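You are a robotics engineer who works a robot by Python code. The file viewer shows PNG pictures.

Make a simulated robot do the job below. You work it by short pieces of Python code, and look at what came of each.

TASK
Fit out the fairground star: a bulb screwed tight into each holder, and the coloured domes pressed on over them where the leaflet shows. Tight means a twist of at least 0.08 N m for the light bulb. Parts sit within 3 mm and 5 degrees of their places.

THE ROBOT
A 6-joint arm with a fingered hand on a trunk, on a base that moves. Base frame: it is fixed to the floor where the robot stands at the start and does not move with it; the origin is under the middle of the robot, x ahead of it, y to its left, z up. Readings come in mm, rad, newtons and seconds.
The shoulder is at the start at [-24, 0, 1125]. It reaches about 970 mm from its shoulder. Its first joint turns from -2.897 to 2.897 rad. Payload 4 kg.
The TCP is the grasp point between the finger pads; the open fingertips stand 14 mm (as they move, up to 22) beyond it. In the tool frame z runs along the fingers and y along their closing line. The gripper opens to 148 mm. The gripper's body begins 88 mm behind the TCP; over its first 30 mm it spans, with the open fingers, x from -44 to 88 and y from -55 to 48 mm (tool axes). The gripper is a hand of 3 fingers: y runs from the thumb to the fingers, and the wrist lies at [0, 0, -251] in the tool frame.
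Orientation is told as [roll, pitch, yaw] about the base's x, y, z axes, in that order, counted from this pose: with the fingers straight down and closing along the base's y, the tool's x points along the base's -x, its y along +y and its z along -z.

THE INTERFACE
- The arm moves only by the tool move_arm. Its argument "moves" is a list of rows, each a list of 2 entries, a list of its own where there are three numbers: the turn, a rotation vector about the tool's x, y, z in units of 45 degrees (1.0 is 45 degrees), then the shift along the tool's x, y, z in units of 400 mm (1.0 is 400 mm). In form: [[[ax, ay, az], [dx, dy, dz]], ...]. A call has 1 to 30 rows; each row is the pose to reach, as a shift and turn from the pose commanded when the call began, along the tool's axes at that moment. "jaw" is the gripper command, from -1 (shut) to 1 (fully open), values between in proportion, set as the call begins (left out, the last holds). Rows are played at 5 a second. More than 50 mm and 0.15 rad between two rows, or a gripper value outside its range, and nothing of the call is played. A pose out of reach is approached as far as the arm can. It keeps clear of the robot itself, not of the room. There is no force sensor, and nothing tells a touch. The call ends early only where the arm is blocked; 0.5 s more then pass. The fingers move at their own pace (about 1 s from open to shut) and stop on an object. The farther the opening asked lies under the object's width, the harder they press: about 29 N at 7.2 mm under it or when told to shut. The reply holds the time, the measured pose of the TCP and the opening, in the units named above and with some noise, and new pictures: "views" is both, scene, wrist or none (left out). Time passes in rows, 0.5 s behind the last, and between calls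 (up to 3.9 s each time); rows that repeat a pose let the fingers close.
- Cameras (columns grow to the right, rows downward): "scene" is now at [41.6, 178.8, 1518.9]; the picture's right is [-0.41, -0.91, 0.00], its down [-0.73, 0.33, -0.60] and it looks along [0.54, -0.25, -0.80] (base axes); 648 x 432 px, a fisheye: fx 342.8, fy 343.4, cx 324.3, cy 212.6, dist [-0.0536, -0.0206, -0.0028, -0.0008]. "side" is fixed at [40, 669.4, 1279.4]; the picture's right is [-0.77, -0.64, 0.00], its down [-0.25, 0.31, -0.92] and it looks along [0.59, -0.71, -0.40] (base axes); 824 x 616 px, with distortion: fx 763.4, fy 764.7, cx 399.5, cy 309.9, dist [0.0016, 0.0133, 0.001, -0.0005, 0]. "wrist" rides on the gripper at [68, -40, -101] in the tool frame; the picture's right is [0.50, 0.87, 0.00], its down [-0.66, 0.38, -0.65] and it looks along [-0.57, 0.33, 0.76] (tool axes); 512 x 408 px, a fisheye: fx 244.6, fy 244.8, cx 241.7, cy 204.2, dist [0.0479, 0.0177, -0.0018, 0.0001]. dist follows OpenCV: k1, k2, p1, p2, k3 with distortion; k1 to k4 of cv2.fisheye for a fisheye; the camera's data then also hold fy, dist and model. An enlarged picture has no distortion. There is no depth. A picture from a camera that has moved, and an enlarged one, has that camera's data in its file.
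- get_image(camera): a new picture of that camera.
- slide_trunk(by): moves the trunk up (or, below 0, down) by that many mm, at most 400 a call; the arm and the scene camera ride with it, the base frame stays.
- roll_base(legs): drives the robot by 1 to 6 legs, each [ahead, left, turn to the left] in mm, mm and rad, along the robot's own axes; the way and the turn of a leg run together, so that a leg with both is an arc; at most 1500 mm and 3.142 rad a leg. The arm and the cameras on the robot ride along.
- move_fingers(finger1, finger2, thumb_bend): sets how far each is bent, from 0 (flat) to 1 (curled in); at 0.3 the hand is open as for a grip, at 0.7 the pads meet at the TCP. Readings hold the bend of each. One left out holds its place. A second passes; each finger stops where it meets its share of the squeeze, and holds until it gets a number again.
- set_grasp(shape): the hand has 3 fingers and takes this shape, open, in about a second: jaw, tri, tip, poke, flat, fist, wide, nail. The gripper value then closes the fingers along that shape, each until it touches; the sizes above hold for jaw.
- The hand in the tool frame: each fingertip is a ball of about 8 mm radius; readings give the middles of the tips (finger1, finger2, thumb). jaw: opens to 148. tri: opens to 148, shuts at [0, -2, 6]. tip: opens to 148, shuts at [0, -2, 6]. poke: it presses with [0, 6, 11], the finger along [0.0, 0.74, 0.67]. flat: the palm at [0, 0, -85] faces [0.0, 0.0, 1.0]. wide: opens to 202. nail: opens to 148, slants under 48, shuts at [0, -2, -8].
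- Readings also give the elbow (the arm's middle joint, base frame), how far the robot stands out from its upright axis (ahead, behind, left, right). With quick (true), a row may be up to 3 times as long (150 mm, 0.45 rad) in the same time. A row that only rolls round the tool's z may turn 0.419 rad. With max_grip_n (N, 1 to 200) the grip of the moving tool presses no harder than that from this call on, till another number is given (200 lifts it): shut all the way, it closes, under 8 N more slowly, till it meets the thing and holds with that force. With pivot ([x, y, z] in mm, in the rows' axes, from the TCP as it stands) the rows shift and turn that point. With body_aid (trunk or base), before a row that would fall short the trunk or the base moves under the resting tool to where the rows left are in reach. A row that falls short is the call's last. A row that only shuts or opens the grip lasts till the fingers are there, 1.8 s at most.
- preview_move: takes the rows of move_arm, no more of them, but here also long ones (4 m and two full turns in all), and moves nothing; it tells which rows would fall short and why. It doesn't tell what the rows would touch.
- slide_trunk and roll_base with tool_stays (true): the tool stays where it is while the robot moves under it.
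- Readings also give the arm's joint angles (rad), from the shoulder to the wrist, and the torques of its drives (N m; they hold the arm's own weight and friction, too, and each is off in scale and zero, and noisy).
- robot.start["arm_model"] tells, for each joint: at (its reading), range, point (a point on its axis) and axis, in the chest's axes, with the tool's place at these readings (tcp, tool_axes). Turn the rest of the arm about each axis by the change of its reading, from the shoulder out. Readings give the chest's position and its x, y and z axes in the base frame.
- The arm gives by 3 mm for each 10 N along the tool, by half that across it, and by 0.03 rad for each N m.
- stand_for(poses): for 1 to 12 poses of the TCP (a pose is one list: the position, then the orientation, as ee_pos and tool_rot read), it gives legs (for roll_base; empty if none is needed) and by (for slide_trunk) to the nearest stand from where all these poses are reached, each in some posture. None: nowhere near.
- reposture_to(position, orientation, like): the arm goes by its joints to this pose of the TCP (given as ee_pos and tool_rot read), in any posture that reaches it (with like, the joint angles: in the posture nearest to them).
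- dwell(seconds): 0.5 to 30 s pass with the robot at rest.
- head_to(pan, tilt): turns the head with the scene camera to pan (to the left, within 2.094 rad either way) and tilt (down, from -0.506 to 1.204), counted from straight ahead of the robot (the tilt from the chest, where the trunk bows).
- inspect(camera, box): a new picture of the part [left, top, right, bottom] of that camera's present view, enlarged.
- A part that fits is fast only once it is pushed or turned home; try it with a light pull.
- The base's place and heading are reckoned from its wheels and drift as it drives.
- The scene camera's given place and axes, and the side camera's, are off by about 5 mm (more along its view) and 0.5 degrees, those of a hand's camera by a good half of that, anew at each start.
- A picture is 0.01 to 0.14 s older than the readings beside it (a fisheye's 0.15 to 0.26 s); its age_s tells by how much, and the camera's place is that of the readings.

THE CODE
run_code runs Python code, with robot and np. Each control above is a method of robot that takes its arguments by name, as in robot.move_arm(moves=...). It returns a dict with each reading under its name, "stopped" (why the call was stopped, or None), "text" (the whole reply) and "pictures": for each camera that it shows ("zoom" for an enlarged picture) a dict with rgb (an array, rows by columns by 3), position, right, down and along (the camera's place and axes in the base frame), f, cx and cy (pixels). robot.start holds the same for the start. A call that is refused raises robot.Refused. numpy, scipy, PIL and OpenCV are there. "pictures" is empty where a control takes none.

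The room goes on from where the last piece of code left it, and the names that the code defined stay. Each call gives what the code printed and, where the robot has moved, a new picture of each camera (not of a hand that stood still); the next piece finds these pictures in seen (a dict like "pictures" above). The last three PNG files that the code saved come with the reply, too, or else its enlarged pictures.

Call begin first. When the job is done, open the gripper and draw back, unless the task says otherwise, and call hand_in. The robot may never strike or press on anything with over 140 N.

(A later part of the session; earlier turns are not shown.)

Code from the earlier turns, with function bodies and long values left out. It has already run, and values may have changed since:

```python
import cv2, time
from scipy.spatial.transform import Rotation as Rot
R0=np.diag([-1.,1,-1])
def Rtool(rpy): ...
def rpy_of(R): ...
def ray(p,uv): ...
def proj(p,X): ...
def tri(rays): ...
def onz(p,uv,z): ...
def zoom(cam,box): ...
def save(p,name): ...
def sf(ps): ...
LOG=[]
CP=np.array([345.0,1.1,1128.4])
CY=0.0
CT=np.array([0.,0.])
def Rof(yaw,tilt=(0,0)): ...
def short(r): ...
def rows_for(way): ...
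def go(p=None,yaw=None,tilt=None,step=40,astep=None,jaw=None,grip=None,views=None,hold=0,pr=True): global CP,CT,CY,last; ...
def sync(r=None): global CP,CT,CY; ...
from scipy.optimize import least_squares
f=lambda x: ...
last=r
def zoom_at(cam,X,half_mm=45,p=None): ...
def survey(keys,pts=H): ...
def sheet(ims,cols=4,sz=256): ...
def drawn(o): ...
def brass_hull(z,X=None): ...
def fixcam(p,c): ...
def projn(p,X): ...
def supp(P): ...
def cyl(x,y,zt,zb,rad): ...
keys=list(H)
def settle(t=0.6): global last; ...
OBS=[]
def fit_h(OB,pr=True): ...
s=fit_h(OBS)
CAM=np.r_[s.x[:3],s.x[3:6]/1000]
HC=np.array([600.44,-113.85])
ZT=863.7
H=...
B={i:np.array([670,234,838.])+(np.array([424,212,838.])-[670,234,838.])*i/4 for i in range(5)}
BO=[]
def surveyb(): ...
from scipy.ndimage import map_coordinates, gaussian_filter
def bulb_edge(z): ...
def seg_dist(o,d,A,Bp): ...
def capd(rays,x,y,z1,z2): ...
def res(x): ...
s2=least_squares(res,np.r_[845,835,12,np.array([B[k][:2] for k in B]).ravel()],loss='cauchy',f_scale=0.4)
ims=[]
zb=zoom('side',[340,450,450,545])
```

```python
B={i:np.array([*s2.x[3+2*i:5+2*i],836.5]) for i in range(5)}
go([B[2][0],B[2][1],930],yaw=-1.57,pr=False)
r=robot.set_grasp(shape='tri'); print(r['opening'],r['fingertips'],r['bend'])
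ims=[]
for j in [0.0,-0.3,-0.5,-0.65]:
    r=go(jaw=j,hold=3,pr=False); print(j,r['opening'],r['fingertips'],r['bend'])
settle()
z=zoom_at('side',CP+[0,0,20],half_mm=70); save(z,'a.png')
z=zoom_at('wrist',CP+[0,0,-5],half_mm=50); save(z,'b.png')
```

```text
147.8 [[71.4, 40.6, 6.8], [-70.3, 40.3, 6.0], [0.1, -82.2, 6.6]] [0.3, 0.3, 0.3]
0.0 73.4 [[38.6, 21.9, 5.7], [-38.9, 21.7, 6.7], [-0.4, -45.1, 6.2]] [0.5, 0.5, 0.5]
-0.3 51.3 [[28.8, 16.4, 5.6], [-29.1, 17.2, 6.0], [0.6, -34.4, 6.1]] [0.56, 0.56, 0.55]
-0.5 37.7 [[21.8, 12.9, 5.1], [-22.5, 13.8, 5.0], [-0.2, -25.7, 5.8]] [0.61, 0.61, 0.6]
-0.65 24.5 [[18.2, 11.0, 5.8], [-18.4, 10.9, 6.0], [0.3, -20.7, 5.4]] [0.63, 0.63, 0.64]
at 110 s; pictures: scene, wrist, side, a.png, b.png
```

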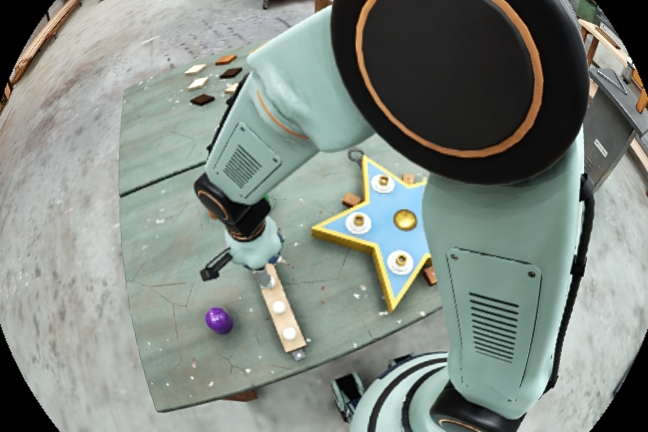

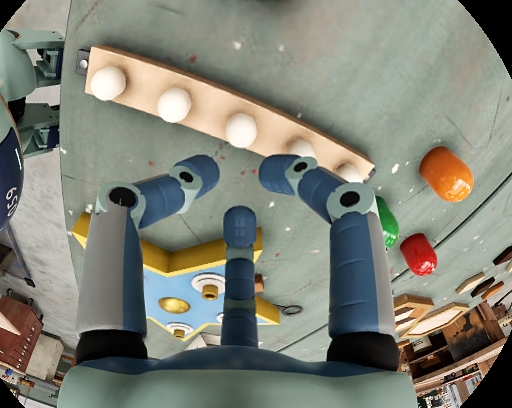

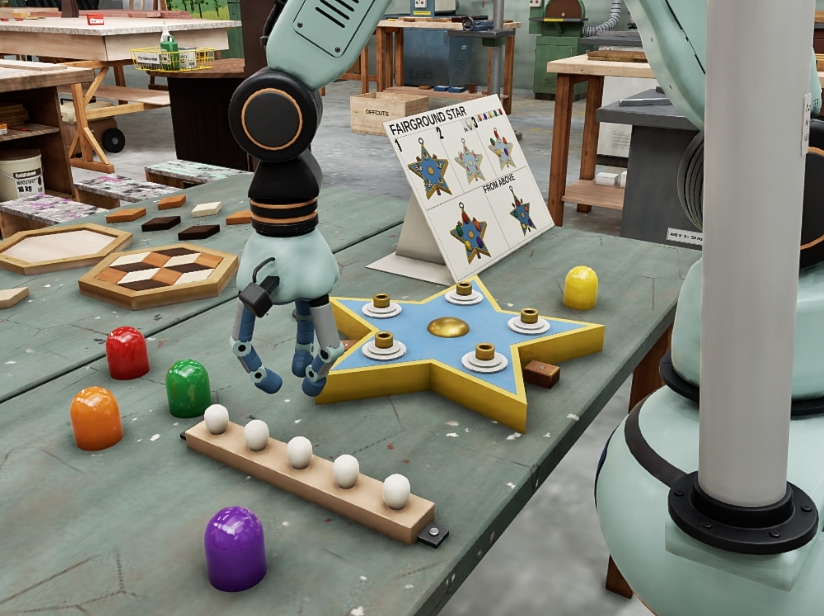

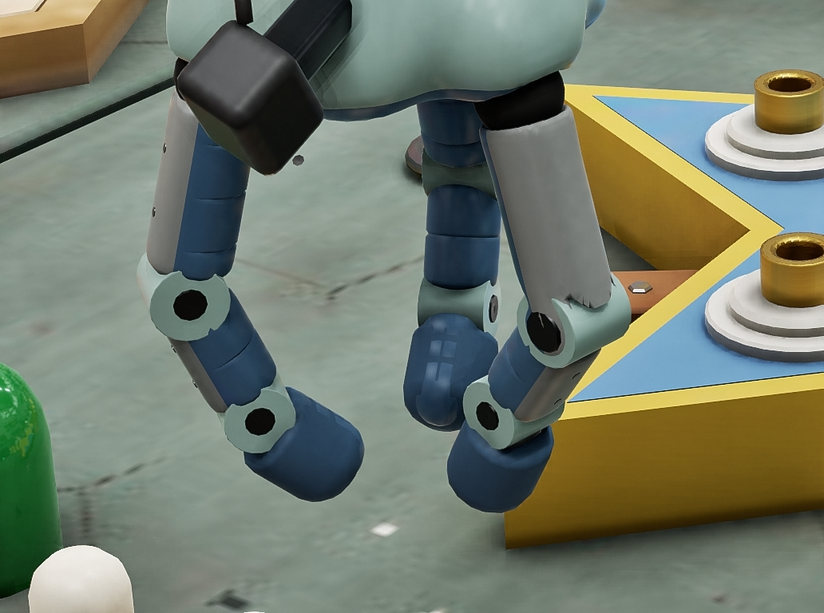

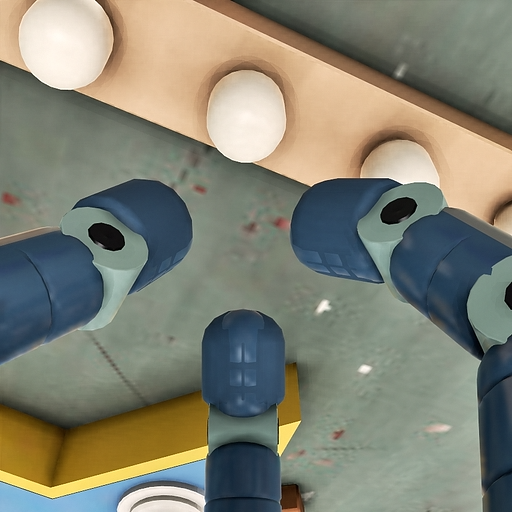

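```python
go([B[4][0],B[4][1],880],yaw=np.radians(-84),jaw=-0.38)
def avg(n=6,t=0.5):
    global last
    rs=[robot.dwell(seconds=t) for i in range(n)]; last=rs[-1]
    return {k:np.array([r[k] for r in rs],float) for k in ['ee_pos','tool_rot','joint torques','opening','fingertips','joint angles']}
a=avg(12)
for k in ['ee_pos','tool_rot','joint torques','opening']: print(k,np.round(a[k].mean(0),4).tolist(),np.round(a[k].std(0),4).tolist())
print(a['ee_pos'][:6])
for i in range(3):
    w=robot.get_image(camera='wrist')['pictures']['wrist']; print(w['position'],np.round(w['along'],4).tolist()); settle(0.5)
print(CP,CY, CP+Rof(CY)@[68,-40,-101])
```

```text
t=112 pos=[423.  209.5 879.3] rot=[0.003, -0.002, -1.466] open=44.3 j=[-0.77, 0.31, 0.0, 2.48, -0.37, 0.27, 1.01] tq=[-0.84, -15.26, -0.14, -3.25, 0.07, -0.13, 0.07] stop=None
ee_pos [423.2, 209.4, 879.2917] [0.0, 0.0, 0.0276]
tool_rot [0.001, -0.002, -1.466] [0.0, 0.0, 0.0]
joint torques [-1.1433, -15.8392, -0.1467, -3.2858, 0.0833, -0.0917, 0.0458] [0.1034, 0.1478, 0.0693, 0.1139, 0.0304, 0.0273, 0.0225]
opening 44.3 0.0
[[423.2 209.4 879.2]
 [423.2 209.4 879.3]
 [423.2 209.4 879.3]
 [423.2 209.4 879.3]
 [423.2 209.4 879.3]
 [423.2 209.4 879.3]]
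[375.9 273.1 981.2] [0.3861, -0.5307, -0.7546]
[375.9 273.1 981.2] [0.3861, -0.5306, -0.7546]
[375.9 273.1 981.2] [0.3862, -0.5306, -0.7546]
[424.99 209.79 880.  ] -1.4660765716752369 [378.1  273.24 981.  ]
at 119 s; pictures: scene, wrist, side
```

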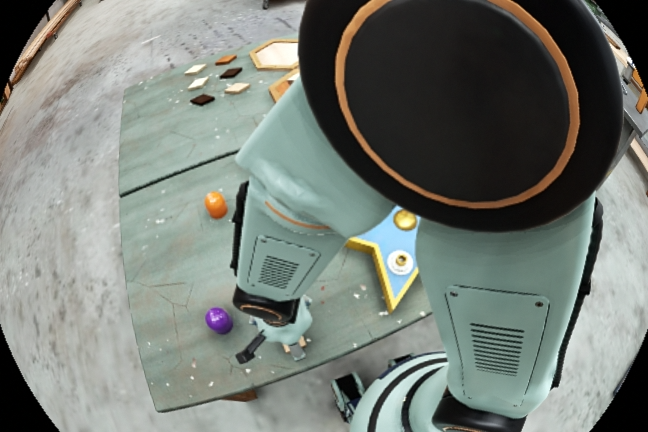

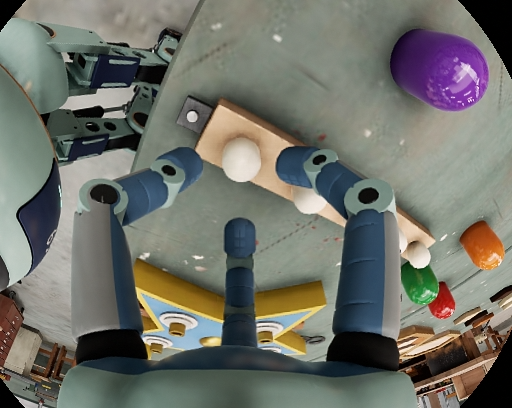

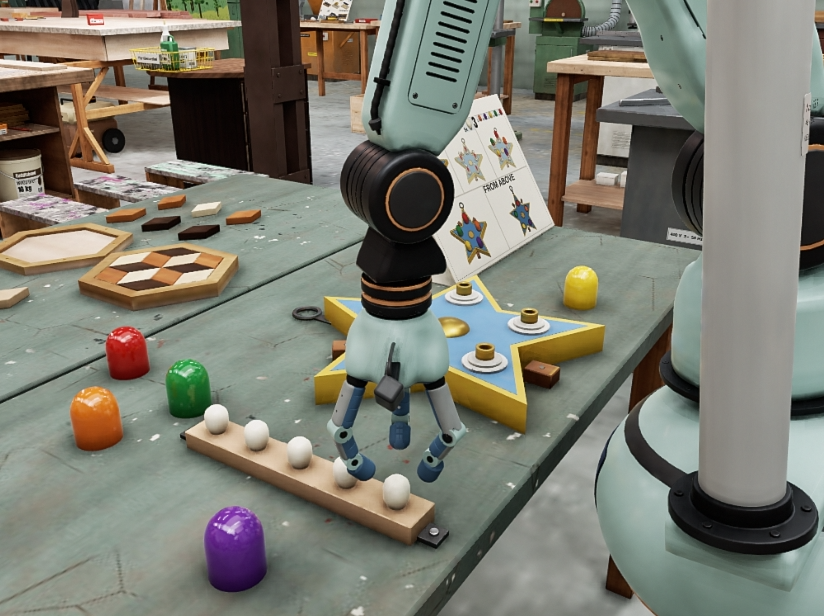

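```python
seenk=set(); T=[]
for o in OBS:
    key=(tuple(o['CP']),o['CY'])
    if key in seenk: continue
    seenk.add(key); z=o['z']; A=np.array([z['right'],z['down'],z['along']]).T
    T.append((o['CP'],o['CY'],o['ee'],o['rot'],z['position'],A))
Ms=Rot.from_matrix([Rtool(t[3]).T@t[5] for t in T]); MC=Ms.mean().as_matrix()
offs=np.array([Rtool(t[3]).T@(t[4]-t[2]) for t in T]); OFF=offs.mean(0); print(OFF,offs.std(0),np.round(MC.T,4).tolist(),(Ms*Ms.mean().inv()).as_rotvec().std(0)*1000)
def tcp_from_cam(z):
    A=np.array([z['right'],z['down'],z['along']]).T; R=A@MC.T
    return z['position']-R@OFF,R
for t in T:
    R=t[5]@MC.T; p=t[4]-R@OFF
    print(t[0],round(t[1],2),'ee-cmd',t[2]-t[0],'cam-cmd',p-t[0],'rot',Rot.from_matrix(R@Rof(t[1]).T).as_rotvec()*1000)
print(tcp_from_cam(w)[0])
```

```text
[  68.07  -39.56 -101.64] [1.07 1.14 1.01] [[0.5002, 0.8659, 0.0005], [-0.6552, 0.3788, -0.6536], [-0.5662, 0.3266, 0.7568]] [0.98 1.51 0.99]
[ 604. -117.  975.] -1.57 ee-cmd [0.3 0.5 0.2] cam-cmd [ 1.98  0.33 -0.61] rot [-2.41 -4.22  0.52]
[ 604. -117.  975.] -0.6 ee-cmd [0.5 1.9 1.4] cam-cmd [-0.41  0.27 -0.46] rot [-0.79 -4.76 -0.93]
[ 604. -117.  975.] 0.3 ee-cmd [-2.   0.7  0.9] cam-cmd [-0.76  0.56 -0.26] rot [-1.83 -3.36  0.59]
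[ 604. -117.  975.] 1.0 ee-cmd [ 1.1  0.9 -0.6] cam-cmd [0.22 0.4  0.86] rot [ 1.3  -0.37  3.9 ]
[ 604. -117.  975.] -2.5 ee-cmd [-0.7  1.3  1.1] cam-cmd [-1.37 -0.61 -0.36] rot [-2.98  2.17  5.58]
[ 604. -117.  975.] -3.4 ee-cmd [-0.6  1.1  0.9] cam-cmd [0.4  0.24 0.28] rot [-4.03 -0.85  1.25]
[ 604. -117.  975.] -4.2 ee-cmd [ 0.1 -0.3 -0.1] cam-cmd [ 0.17 -1.11 -0.35] rot [-2.03  1.07  1.8 ]
[627.  -5. 910.] -1.57 ee-cmd [-0.1 -0.7 -0.7] cam-cmd [-0.39 -0.71 -1.89] rot [-2.14 -0.1   1.13]
[627.  -5. 910.] 0.5 ee-cmd [-1.9  0.   1.9] cam-cmd [ 0.38 -1.21  1.94] rot [-2.56 -3.67  2.48]
[627.  -5. 910.] -3.6 ee-cmd [-1.4  1.5 -1.1] cam-cmd [ 1.32  0.41 -0.64] rot [-3.1  -1.56  1.66]
[504. -57. 910.] -3.6 ee-cmd [ 1.8  1.7 -0.4] cam-cmd [2.49 1.   0.54] rot [-2.1  -0.32  1.75]
[504. -57. 910.] -1.57 ee-cmd [-0.7 -0.3 -1. ] cam-cmd [ 0.88 -0.83 -0.05] rot [-3.97  2.3   2.76]
[504. -57. 910.] 0.5 ee-cmd [-0.4 -0.5 -1. ] cam-cmd [ 0.43 -1.3   0.83] rot [-3.5  -2.59  0.05]
[ 520. -192.  910.] 0.3 ee-cmd [-1.5 -1.3 -0.5] cam-cmd [-1.16 -2.51 -0.34] rot [-4.83  4.27 -0.58]
[ 520. -192.  910.] -1.57 ee-cmd [-0.1 -0.3 -0.5] cam-cmd [ 0.52 -1.62 -0.05] rot [-5.13  1.44  3.62]
[ 520. -192.  910.] -3.6 ee-cmd [0.3 0.1 0.1] cam-cmd [ 1.31 -0.12  0.51] rot [1.29 0.73 6.38]
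[ 647. -216.  910.] -3.6 ee-cmd [-0.9 -0.7  2.4] cam-cmd [-0.59 -1.24  1.8 ] rot [1.58 0.67 5.65]
[ 647. -216.  910.] -1.57 ee-cmd [1.3 0.8 1.9] cam-cmd [ 0.5  -0.57  1.43] rot [-0.79 -2.93  1.32]
[ 647. -216.  910.] 0.3 ee-cmd [-0.7  0.2  0.4] cam-cmd [-1.33 -0.48  0.45] rot [ 1.54 -1.78 -0.78]
[ 712.5 -100.5  910. ] 0.5 ee-cmd [ 1.4 -1.4 -0.1] cam-cmd [ 1.8  -1.78 -1.15] rot [-4.01  0.79  1.46]
[ 712.5 -100.5  910. ] -1.57 ee-cmd [ 0.1  1.  -0.2] cam-cmd [-0.05 -0.03  0.9 ] rot [ 0.9  -2.55  5.55]
[ 712.5 -100.5  910. ] -3.6 ee-cmd [-0.2  1.7 -0.7] cam-cmd [-1.03 -0.69  0.97] rot [-2.97 -0.17  0.58]
[422.66 209.31 879.83]
at 119 s; pictures: none, as the robot has not moved
```

```python
go([B[4][0]+0.8,B[4][1],842.5],step=15); settle()
z=zoom_at('side',CP+[0,0,0],half_mm=55); save(z,'a.png')
z=zoom_at('wrist',CP+[0,0,-8],half_mm=40); save(z,'b.png')
print(short(last)); print(tcp_from_cam(z)[0],B[4])
```

```text
t=120 pos=[423.7 210.5 842. ] rot=[-0.001, -0.006, -1.467] open=44.3 j=[-0.75, 0.43, 0.0, 2.47, -0.59, 0.17, 1.22] tq=[-1.11, -17.9, -0.18, -2.09, 0.1, -0.17, 0.01] stop=None
t=121 pos=[423.6 210.5 842.5] rot=[0.001, -0.004, -1.467] open=44.3 j=[-0.75, 0.43, 0.0, 2.48, -0.59, 0.17, 1.23] tq=[-1.19, -17.96, -0.16, -2.5, 0.07, -0.07, 0.04] stop=None
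[425.77 210.31 840.93] [424.99 209.79 836.5 ]
at 121 s; pictures: scene, wrist, side, a.png, b.png
```

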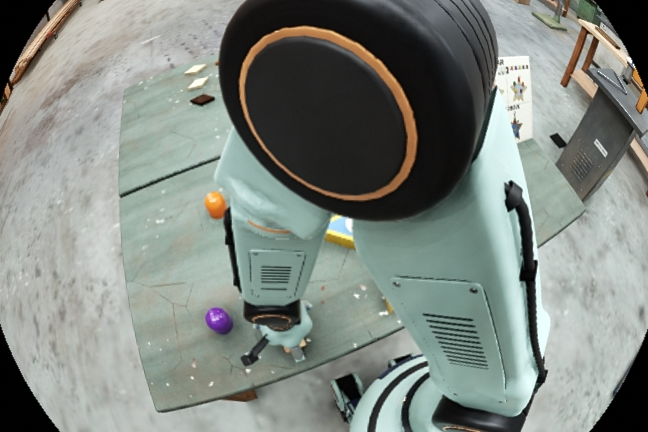

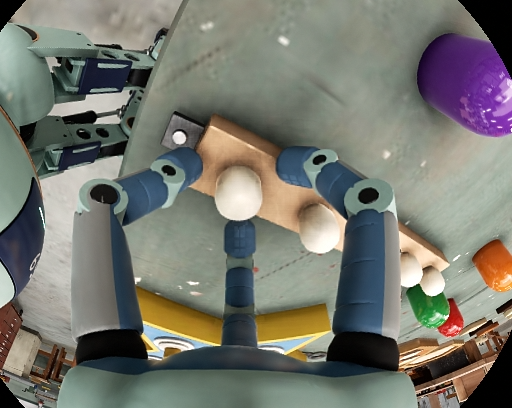

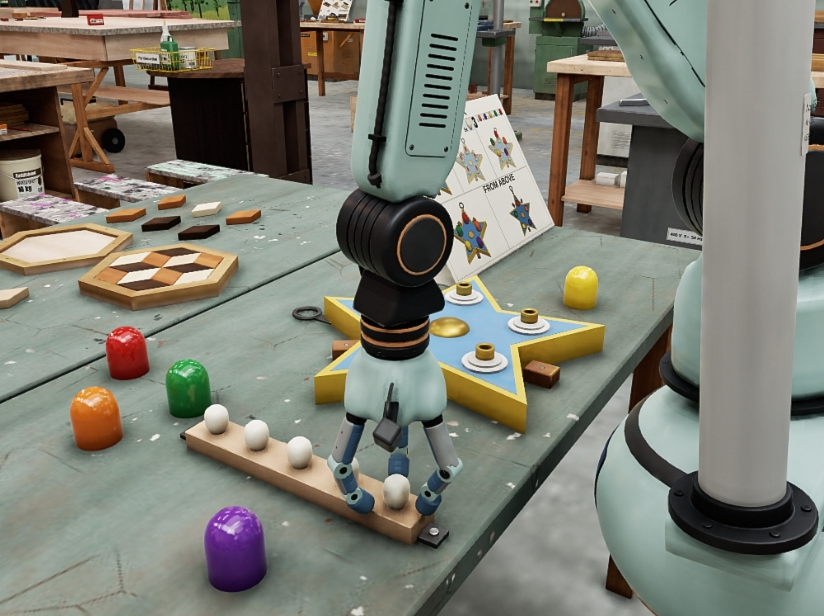

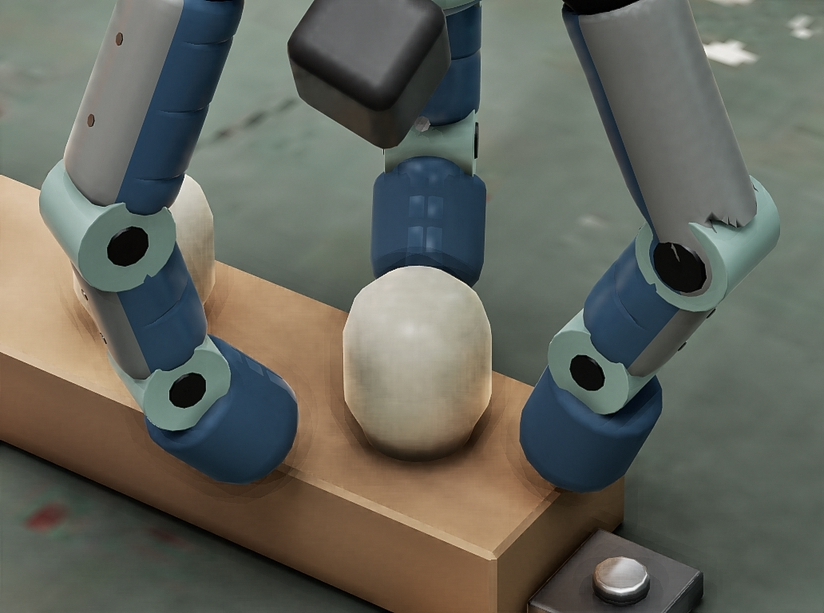

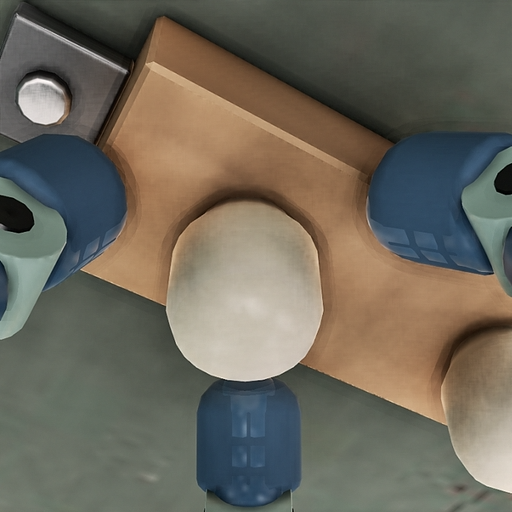

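```python
r=go(jaw=-1,grip=8,hold=5); print(r['fingertips']); settle()
print(short(last),last['fingertips'])
z=zoom_at('side',CP+[0,0,0],half_mm=55); save(z,'a.png')
go(CP+[0,0,24],step=6); go(CP+[0,0,30],step=15); settle()
print(short(last),last['fingertips'])
z=zoom_at('side',CP+[0,0,-15],half_mm=55); save(z,'b.png')
z=zoom_at('wrist',CP+[0,0,-15],half_mm=40); save(z,'c.png')
```

```text
t=123 pos=[423.5 210.5 842.5] rot=[0.001, -0.004, -1.467] open=20.9 j=[-0.75, 0.43, 0.0, 2.48, -0.59, 0.17, 1.23] tq=[-1.2, -17.65, -0.13, -2.61, 0.05, -0.1, 0.05] stop=None
[[16.2, 9.3, 6.1], [-16.1, 9.3, 5.9], [0.0, -16.9, 6.2]]
t=123 pos=[423.5 210.5 842.5] rot=[0.001, -0.004, -1.467] open=20.9 j=[-0.75, 0.43, 0.0, 2.48, -0.59, 0.17, 1.23] tq=[-1.19, -17.5, -0.2, -2.44, 0.04, -0.1, 0.06] stop=None [[16.2, 9.3, 6.1], [-16.1, 9.3, 5.9], [0.0, -16.9, 6.2]]
t=124 pos=[424.2 208.2 866.1] rot=[0.001, -0.004, -1.467] open=20.9 j=[-0.76, 0.35, 0.0, 2.48, -0.42, 0.23, 1.05] tq=[-1.53, -15.75, -0.15, -3.11, 0.13, -0.05, 0.02] stop=None
t=125 pos=[423.5 210.6 896.2] rot=[0.001, -0.004, -1.467] open=20.8 j=[-0.77, 0.25, 0.0, 2.48, -0.3, 0.33, 0.94] tq=[-0.91, -15.21, 0.11, -3.86, 0.12, 0.01, 0.01] stop=None
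t=126 pos=[423.6 210.7 896.1] rot=[0.001, -0.004, -1.467] open=20.8 j=[-0.77, 0.25, 0.0, 2.48, -0.3, 0.33, 0.94] tq=[-1.1, -15.02, -0.24, -3.72, 0.05, -0.09, 0.08] stop=None [[16.2, 9.3, 6.1], [-15.5, 9.7, 6.0], [0.1, -17.8, 4.7]]
at 126 s; pictures: scene, wrist, side, a.png, b.png, c.png
```

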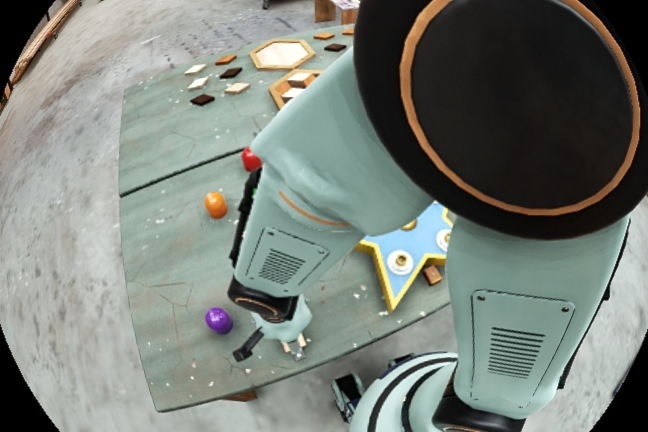

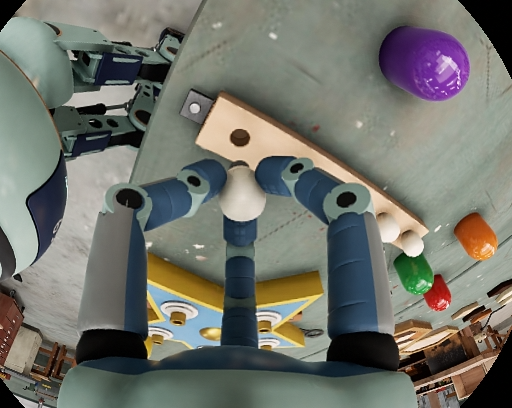

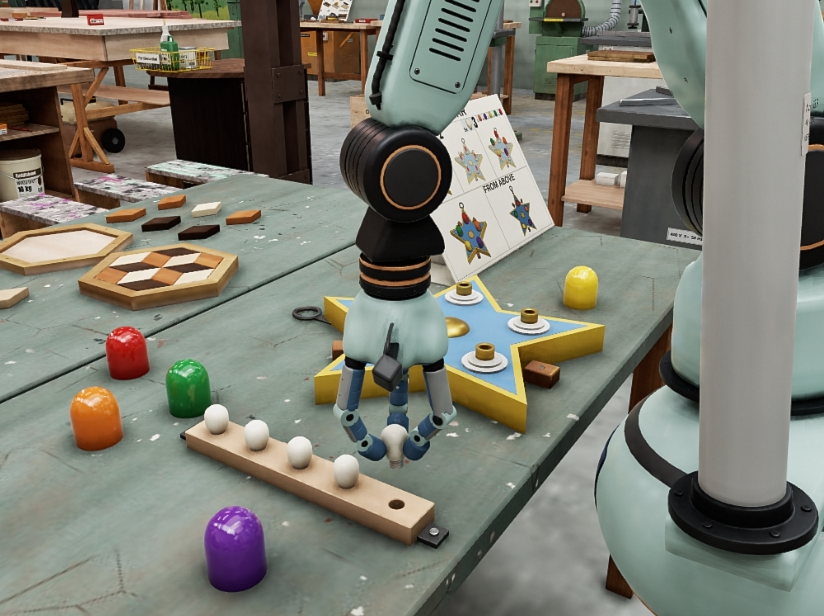

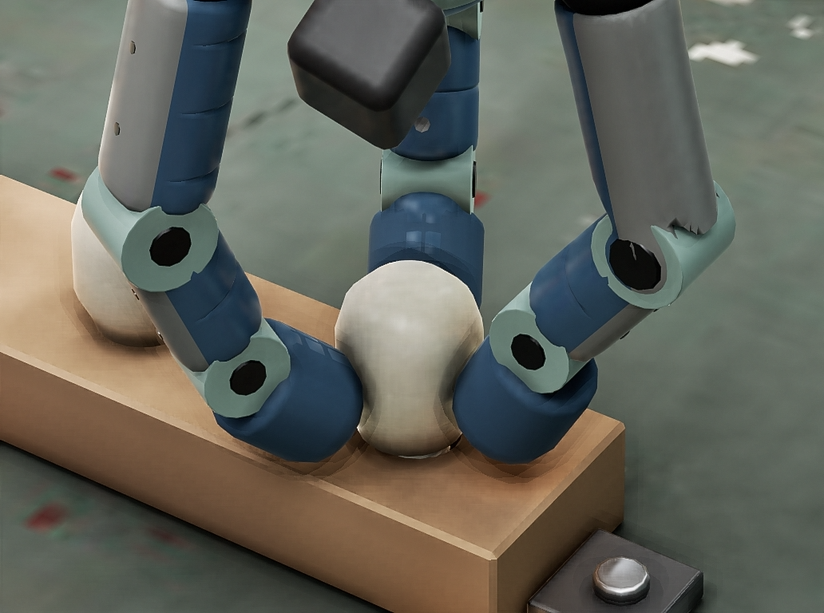

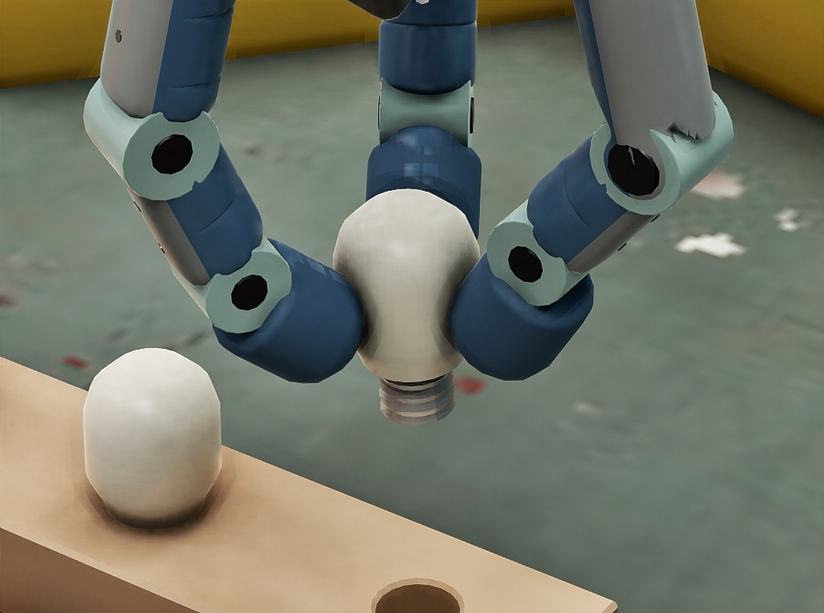

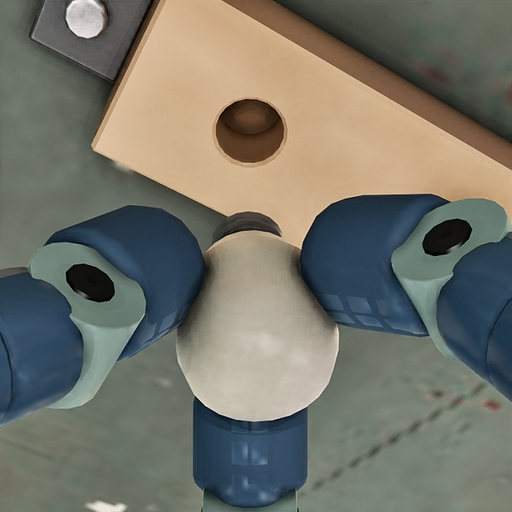

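```python
go([560,120,930],pr=False); settle()
SP=robot.get_image(camera='side')['pictures']['side']
def zside(X,half=50,fix=None):
    uv=proj(SP if fix is None else fixcam(SP,fix),X); return zoom('side',[uv[0]-half*4/3,uv[1]-half,uv[0]+half*4/3,uv[1]+half])
SO=[]
for k in keys:
    z=zside(H[k]-[-4,3,12],half=50)
    uv=proj(z,H[k]-[-4,3,12]); im=z['rgb']; hsv=cv2.cvtColor(im,cv2.COLOR_RGB2HSV).astype(int)
    m=((hsv[...,0]>8)&(hsv[...,0]<35)&(hsv[...,1]>105)&(hsv[...,2]>30)).astype(np.uint8); m=cv2.morphologyEx(m,cv2.MORPH_CLOSE,np.ones((3,3),np.uint8))
    n,lab,st,cen=cv2.connectedComponentsWithStats(m)
    i=lab[int(uv[1]),int(uv[0])]
    pts=np.argwhere(lab==i)[:,::-1].astype(np.int32)
    SO.append(dict(k=k,z=z,hull=cv2.convexHull(pts)[:,0].astype(float))); print(k,st[i])
save(sheet([drawn(o) for o in SO],3,400),'a.png')
INH=[]
for y in np.radians([-84,36,-204]):
    go(yaw=y,pr=False); settle(0.8)
    z=zside(CP-[-4,3,18],half=50); INH.append(dict(z=z,CP=CP.copy(),CY=CY,ee=np.array(last['ee_pos']),rot=np.array(last['tool_rot'])))
save(np.hstack([o['z']['rgb'][100:520,210:610] for o in INH]),'b.png')
```

```text
red [     0      0    824    613 451877]
green [ 372  264   98  108 7508]
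yellow [  360   261   118   112 11473]
purple [   299    264    525    349 100488]
orange [   13   229   749   249 23820]
at 135 s; pictures: scene, wrist, side, a.png, b.png
```

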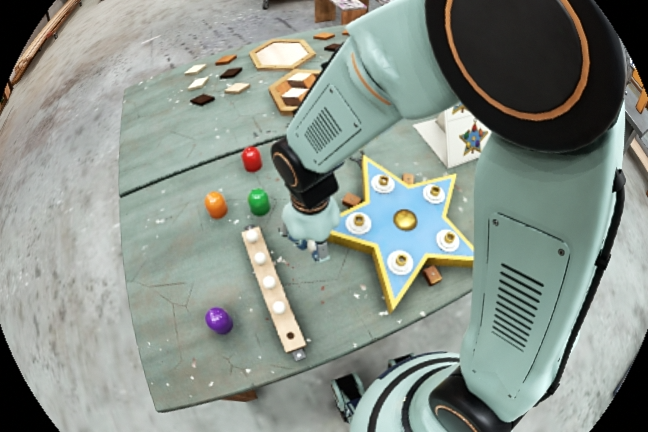

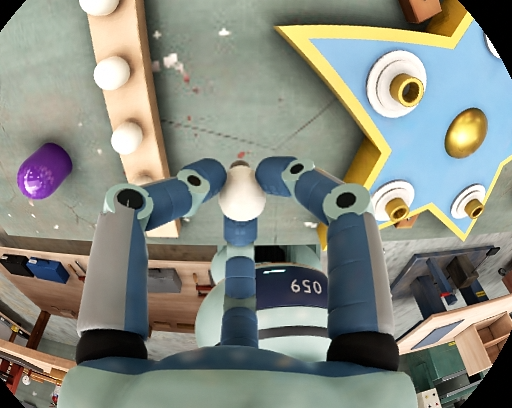

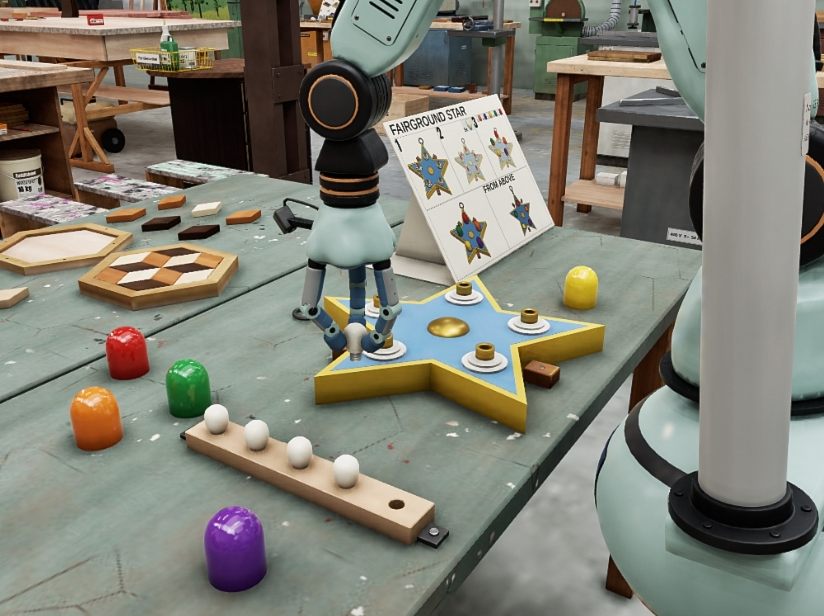

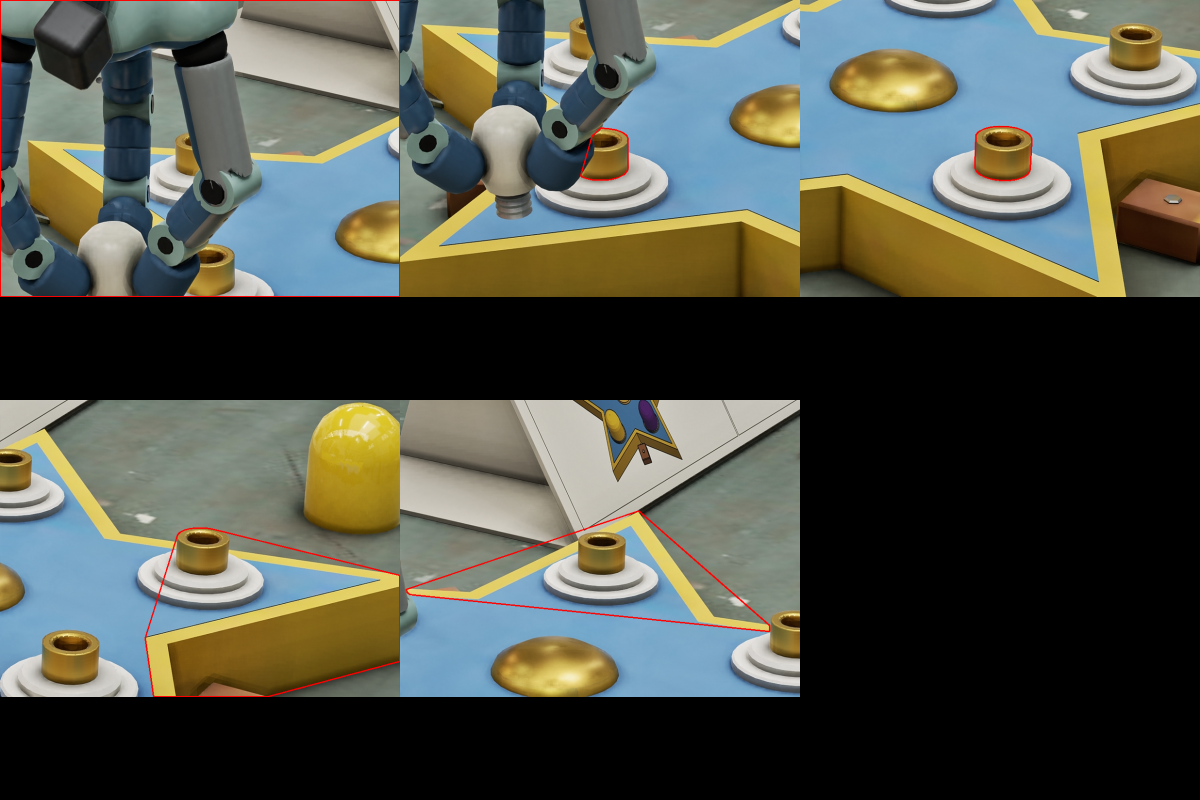

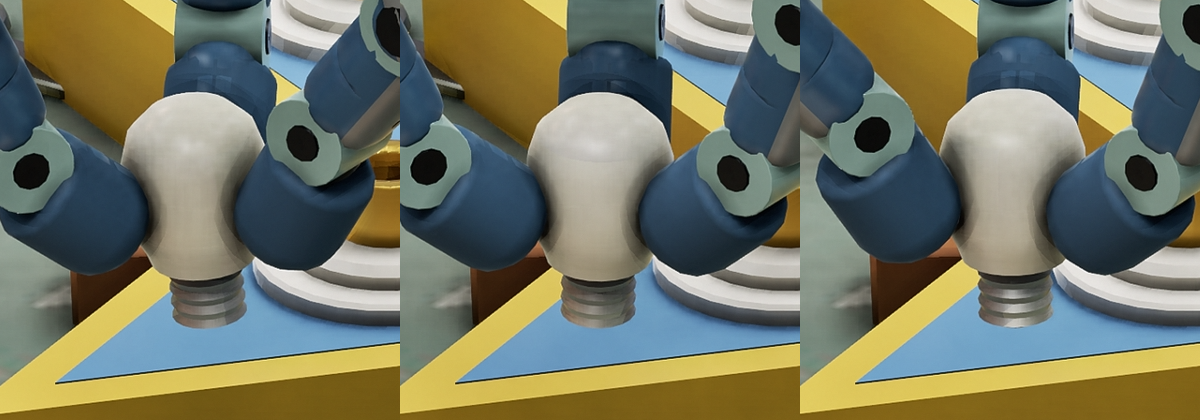

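```python
def grid(im,x0,y0,x1,y1,sc=2,stp=20):
    c=cv2.resize(im[y0:y1,x0:x1],None,fx=sc,fy=sc,interpolation=cv2.INTER_CUBIC)
    for x in range((x0//stp+1)*stp,x1,stp):
        X=int((x-x0+0.5)*sc); cv2.line(c,(X,0),(X,8),(255,0,0),1); cv2.putText(c,str(x),(X-12,20),0,0.35,(255,0,0),1)
    for y in range((y0//stp+1)*stp,y1,stp):
        Y=int((y-y0+0.5)*sc); cv2.line(c,(0,Y),(8,Y),(255,0,0),1); cv2.putText(c,str(y),(10,Y+4),0,0.35,(255,0,0),1)
    return c
def circ_fit(im,c0,r0,angs,dr=12):
    g=gaussian_filter(im.astype(float),(1,1,0)); c=np.array(c0,float); rad=r0
    for it in range(3):
        P=[]; rr=np.arange(rad-dr,rad+dr,0.25)
        for a in angs:
            pts=c+rr[:,None]*[np.cos(a),np.sin(a)]
            v=np.array([map_coordinates(g[...,k],pts[:,::-1].T,order=1,mode='nearest') for k in range(3)])
            P.append(pts[np.argmax(np.linalg.norm(np.gradient(v,axis=1),axis=0))])
        P=np.array(P); s=least_squares(lambda x:np.linalg.norm(P-x[:2],axis=1)-x[2],[*c,rad],loss='cauchy',f_scale=1.0); c=s.x[:2]; rad=s.x[2]; dr=max(5,dr*0.6)
    return c,rad,P
ims=[]
for o,c0,b0 in zip(INH,[(403,263),(410,263),(430,260)],[(418,412),(408,412),(426,412)]):
    im=o['z']['rgb']
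    c,rad,P=circ_fit(im,c0,70,np.radians(np.linspace(-185,5,40)))
    g=gaussian_filter(im.astype(float),(1,1,0)); E=[]
    for y in range(b0[1]-14,b0[1]+3,2):
        gr=np.linalg.norm(np.gradient(g[y],axis=0),axis=1)
        E.append((b0[0]-48+np.argmax(gr[b0[0]-48:b0[0]-26]),b0[0]+26+np.argmax(gr[b0[0]+26:b0[0]+48]),y))
    E=np.array(E); print(c,rad,np.median(E,axis=0),np.median(E[:,:2].mean(1))-c[0],o['z']['f'])
    o['c']=c;o['b']=np.array([np.median(E[:,:2].mean(1)),E[:,2].mean()])
    d=im.copy()
    for p in P: cv2.circle(d,tuple(int(round(v)) for v in p),1,(255,0,0),-1)
    for e in E: d[e[2],e[0]]=d[e[2],e[1]]=(255,0,0)
    ims.append(grid(d,315,175,515,450))
save(np.hstack(ims),'a.png')
```

```text
[404.29 265.6 ] 74.33559645676613 [382. 455. 406.] 14.21484210173395 4691.4
[409.79 264.98] 73.5903176401803 [371. 444. 406.] -1.791191024005002 4691.4
[422.04 260.83] 73.75494528940426 [389. 462. 406.] 2.963552732088772 4691.4
at 135 s; pictures: a.png
```

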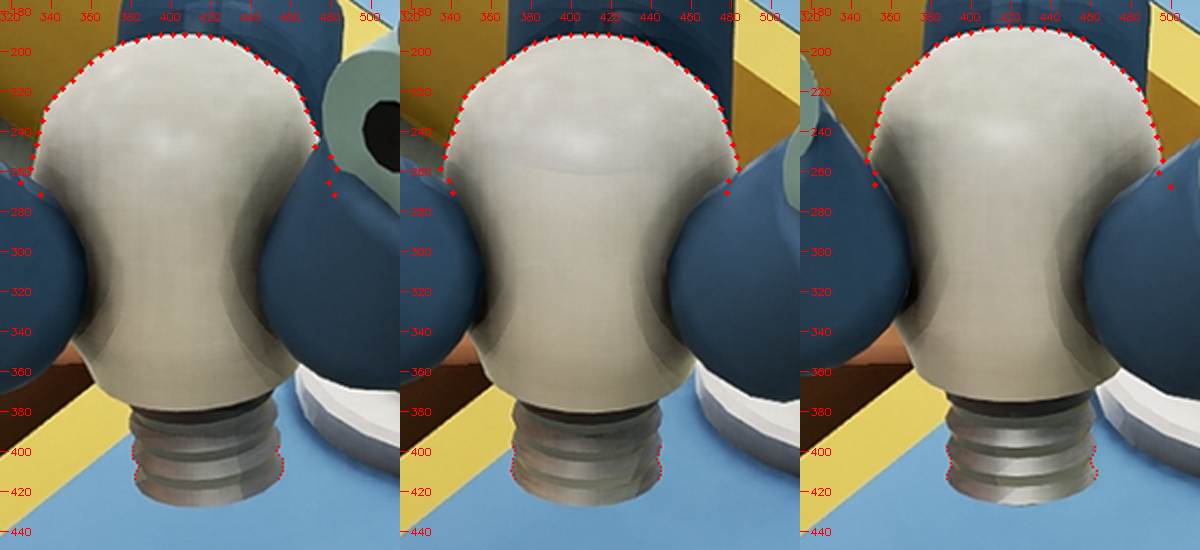

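```python
def play(way,jaw=None,grip=None,pr=True):
    global CP,CY,CT,last
    way=list(way)
    while way:
        k=0
        while k<min(30,len(way)) and abs(way[k][1]-CY)<3.05: k+=1
        part,way=way[:k],way[k:]; kw={}
        if jaw is not None: kw['jaw']=jaw
        if grip is not None: kw['max_grip_n']=grip
        r=robot.move_arm(moves=rows_for(part),**kw); last=r
        CP,CY,CT=np.array(part[-1][0],float),part[-1][1],np.array(part[-1][2],float)
        LOG.append((CP.copy(),CY,{k:v for k,v in r.items() if k!='pictures'}))
        if r['stopped']: print('STOPPED',r['text']); raise RuntimeError('stopped')
    if pr: print(short(r))
    return r
GR=dict(t=np.radians(3.5),a=np.radians(-35),b=np.array([1.1,-0.65,-30.5]))
def bpose(Pb,th):
    tl=GR['t']*np.array([-np.sin(GR['a']+th),np.cos(GR['a']+th)])
    return np.array(Pb,float)-Rof(th,tl)@R0@GR['b'],th,tl
def gob(Pb,th,**kw):
    p,y,t=bpose(Pb,th); return go(p,yaw=y,tilt=t,**kw)
def look(X,name='a.png',hw=32):
    zs=zside(np.array(X)-[-4,3,7],half=50); zw=zoom_at('wrist',X,half_mm=hw)
    save(np.hstack([grid(zs['rgb'],262,130,562,436,2),cv2.resize(grid(zw['rgb'],0,0,zw['rgb'].shape[1],zw['rgb'].shape[0],1,40),(612,612))]),name)
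    return zs,zw
k='yellow'; th0=np.radians(32.5)
go([540,20,935],yaw=th0,pr=False)
gob(H[k]+[0,0,25],th0,pr=False); gob(H[k]+[0,0,6],th0,step=10); settle(0.8)
zs,zw=look(H[k]+[0,0,6]); print(CP,short(last))
```

```text
t=144 pos=[504.2 -59.3 899.8] rot=[0.031, 0.048, 0.568] open=19.4 j=[0.18, 0.23, 0.0, 2.43, 0.03, 0.41, -2.35] tq=[0.17, -15.88, -0.01, -4.08, 0.07, -0.1, 0.03] stop=None
[504.12 -58.02 900.22] t=145 pos=[504.1 -59.3 900. ] rot=[0.03, 0.049, 0.569] open=19.4 j=[0.18, 0.23, 0.0, 2.43, 0.03, 0.41, -2.35] tq=[0.2, -15.73, -0.09, -3.89, 0.04, -0.02, 0.05] stop=None
at 145 s; pictures: scene, wrist, side, a.png
```

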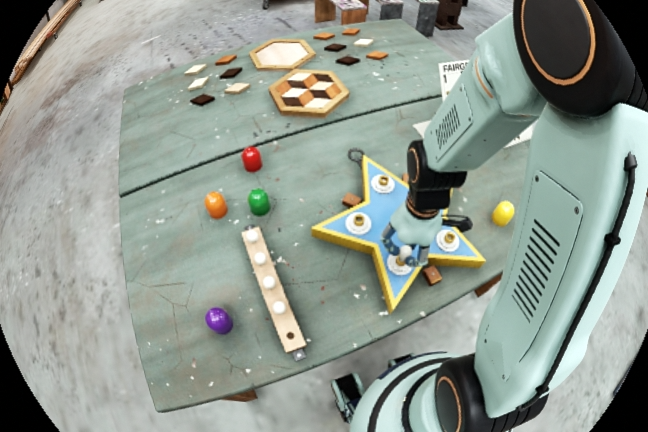

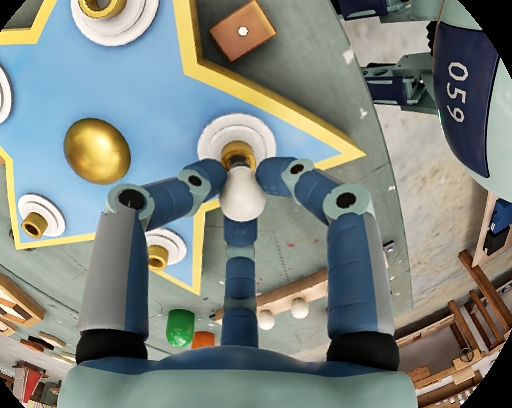

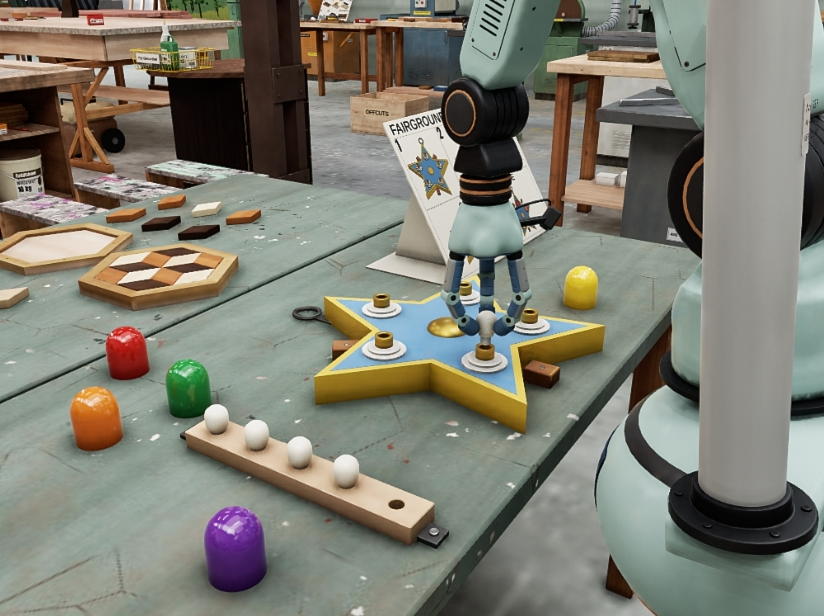

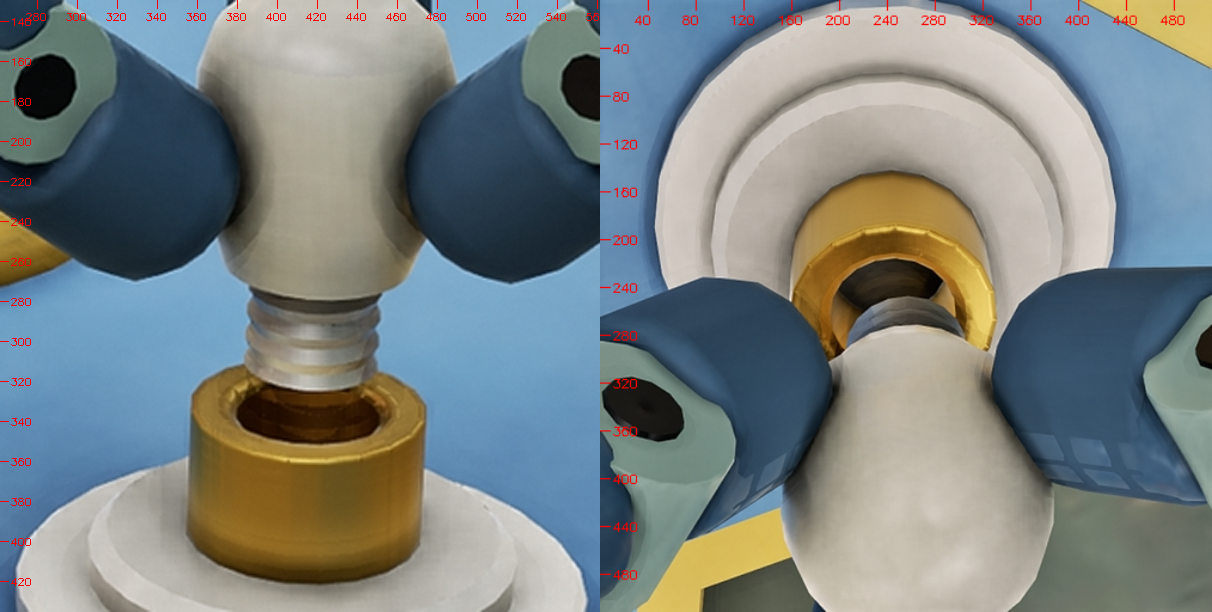

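```python
cor=np.array([0.8,-0.85,0])
gob(H[k]+cor+[0,0,1.5],th0,step=3); settle(0.5)
zs,zw=look(H[k]+[0,0,3],'a.png')
gob(H[k]+cor+[0,0,-2],th0,step=1.5); settle(0.5)
zs,zw=look(H[k]+[0,0,3],'b.png'); print(CP,short(last))
```

```text
t=146 pos=[504.4 -59.8 895.7] rot=[0.032, 0.049, 0.569] open=19.4 j=[0.18, 0.25, 0.0, 2.42, 0.03, 0.4, -2.36] tq=[0.41, -16.59, -0.2, -3.67, 0.04, -0.09, 0.05] stop=None
t=147 pos=[504.4 -59.6 892.3] rot=[0.028, 0.05, 0.571] open=18.9 j=[0.18, 0.26, 0.0, 2.43, 0.03, 0.39, -2.36] tq=[0.48, -17.09, -0.29, -3.98, 0.14, 0.08, 0.03] stop=None
[504.92 -58.87 892.22] t=148 pos=[504.5 -59.5 892.4] rot=[0.028, 0.05, 0.571] open=18.9 j=[0.18, 0.26, 0.0, 2.43, 0.04, 0.39, -2.36] tq=[0.01, -16.66, -0.09, -3.94, 0.17, -0.08, 0.02] stop=None
at 148 s; pictures: scene, wrist, side, a.png, b.png
```

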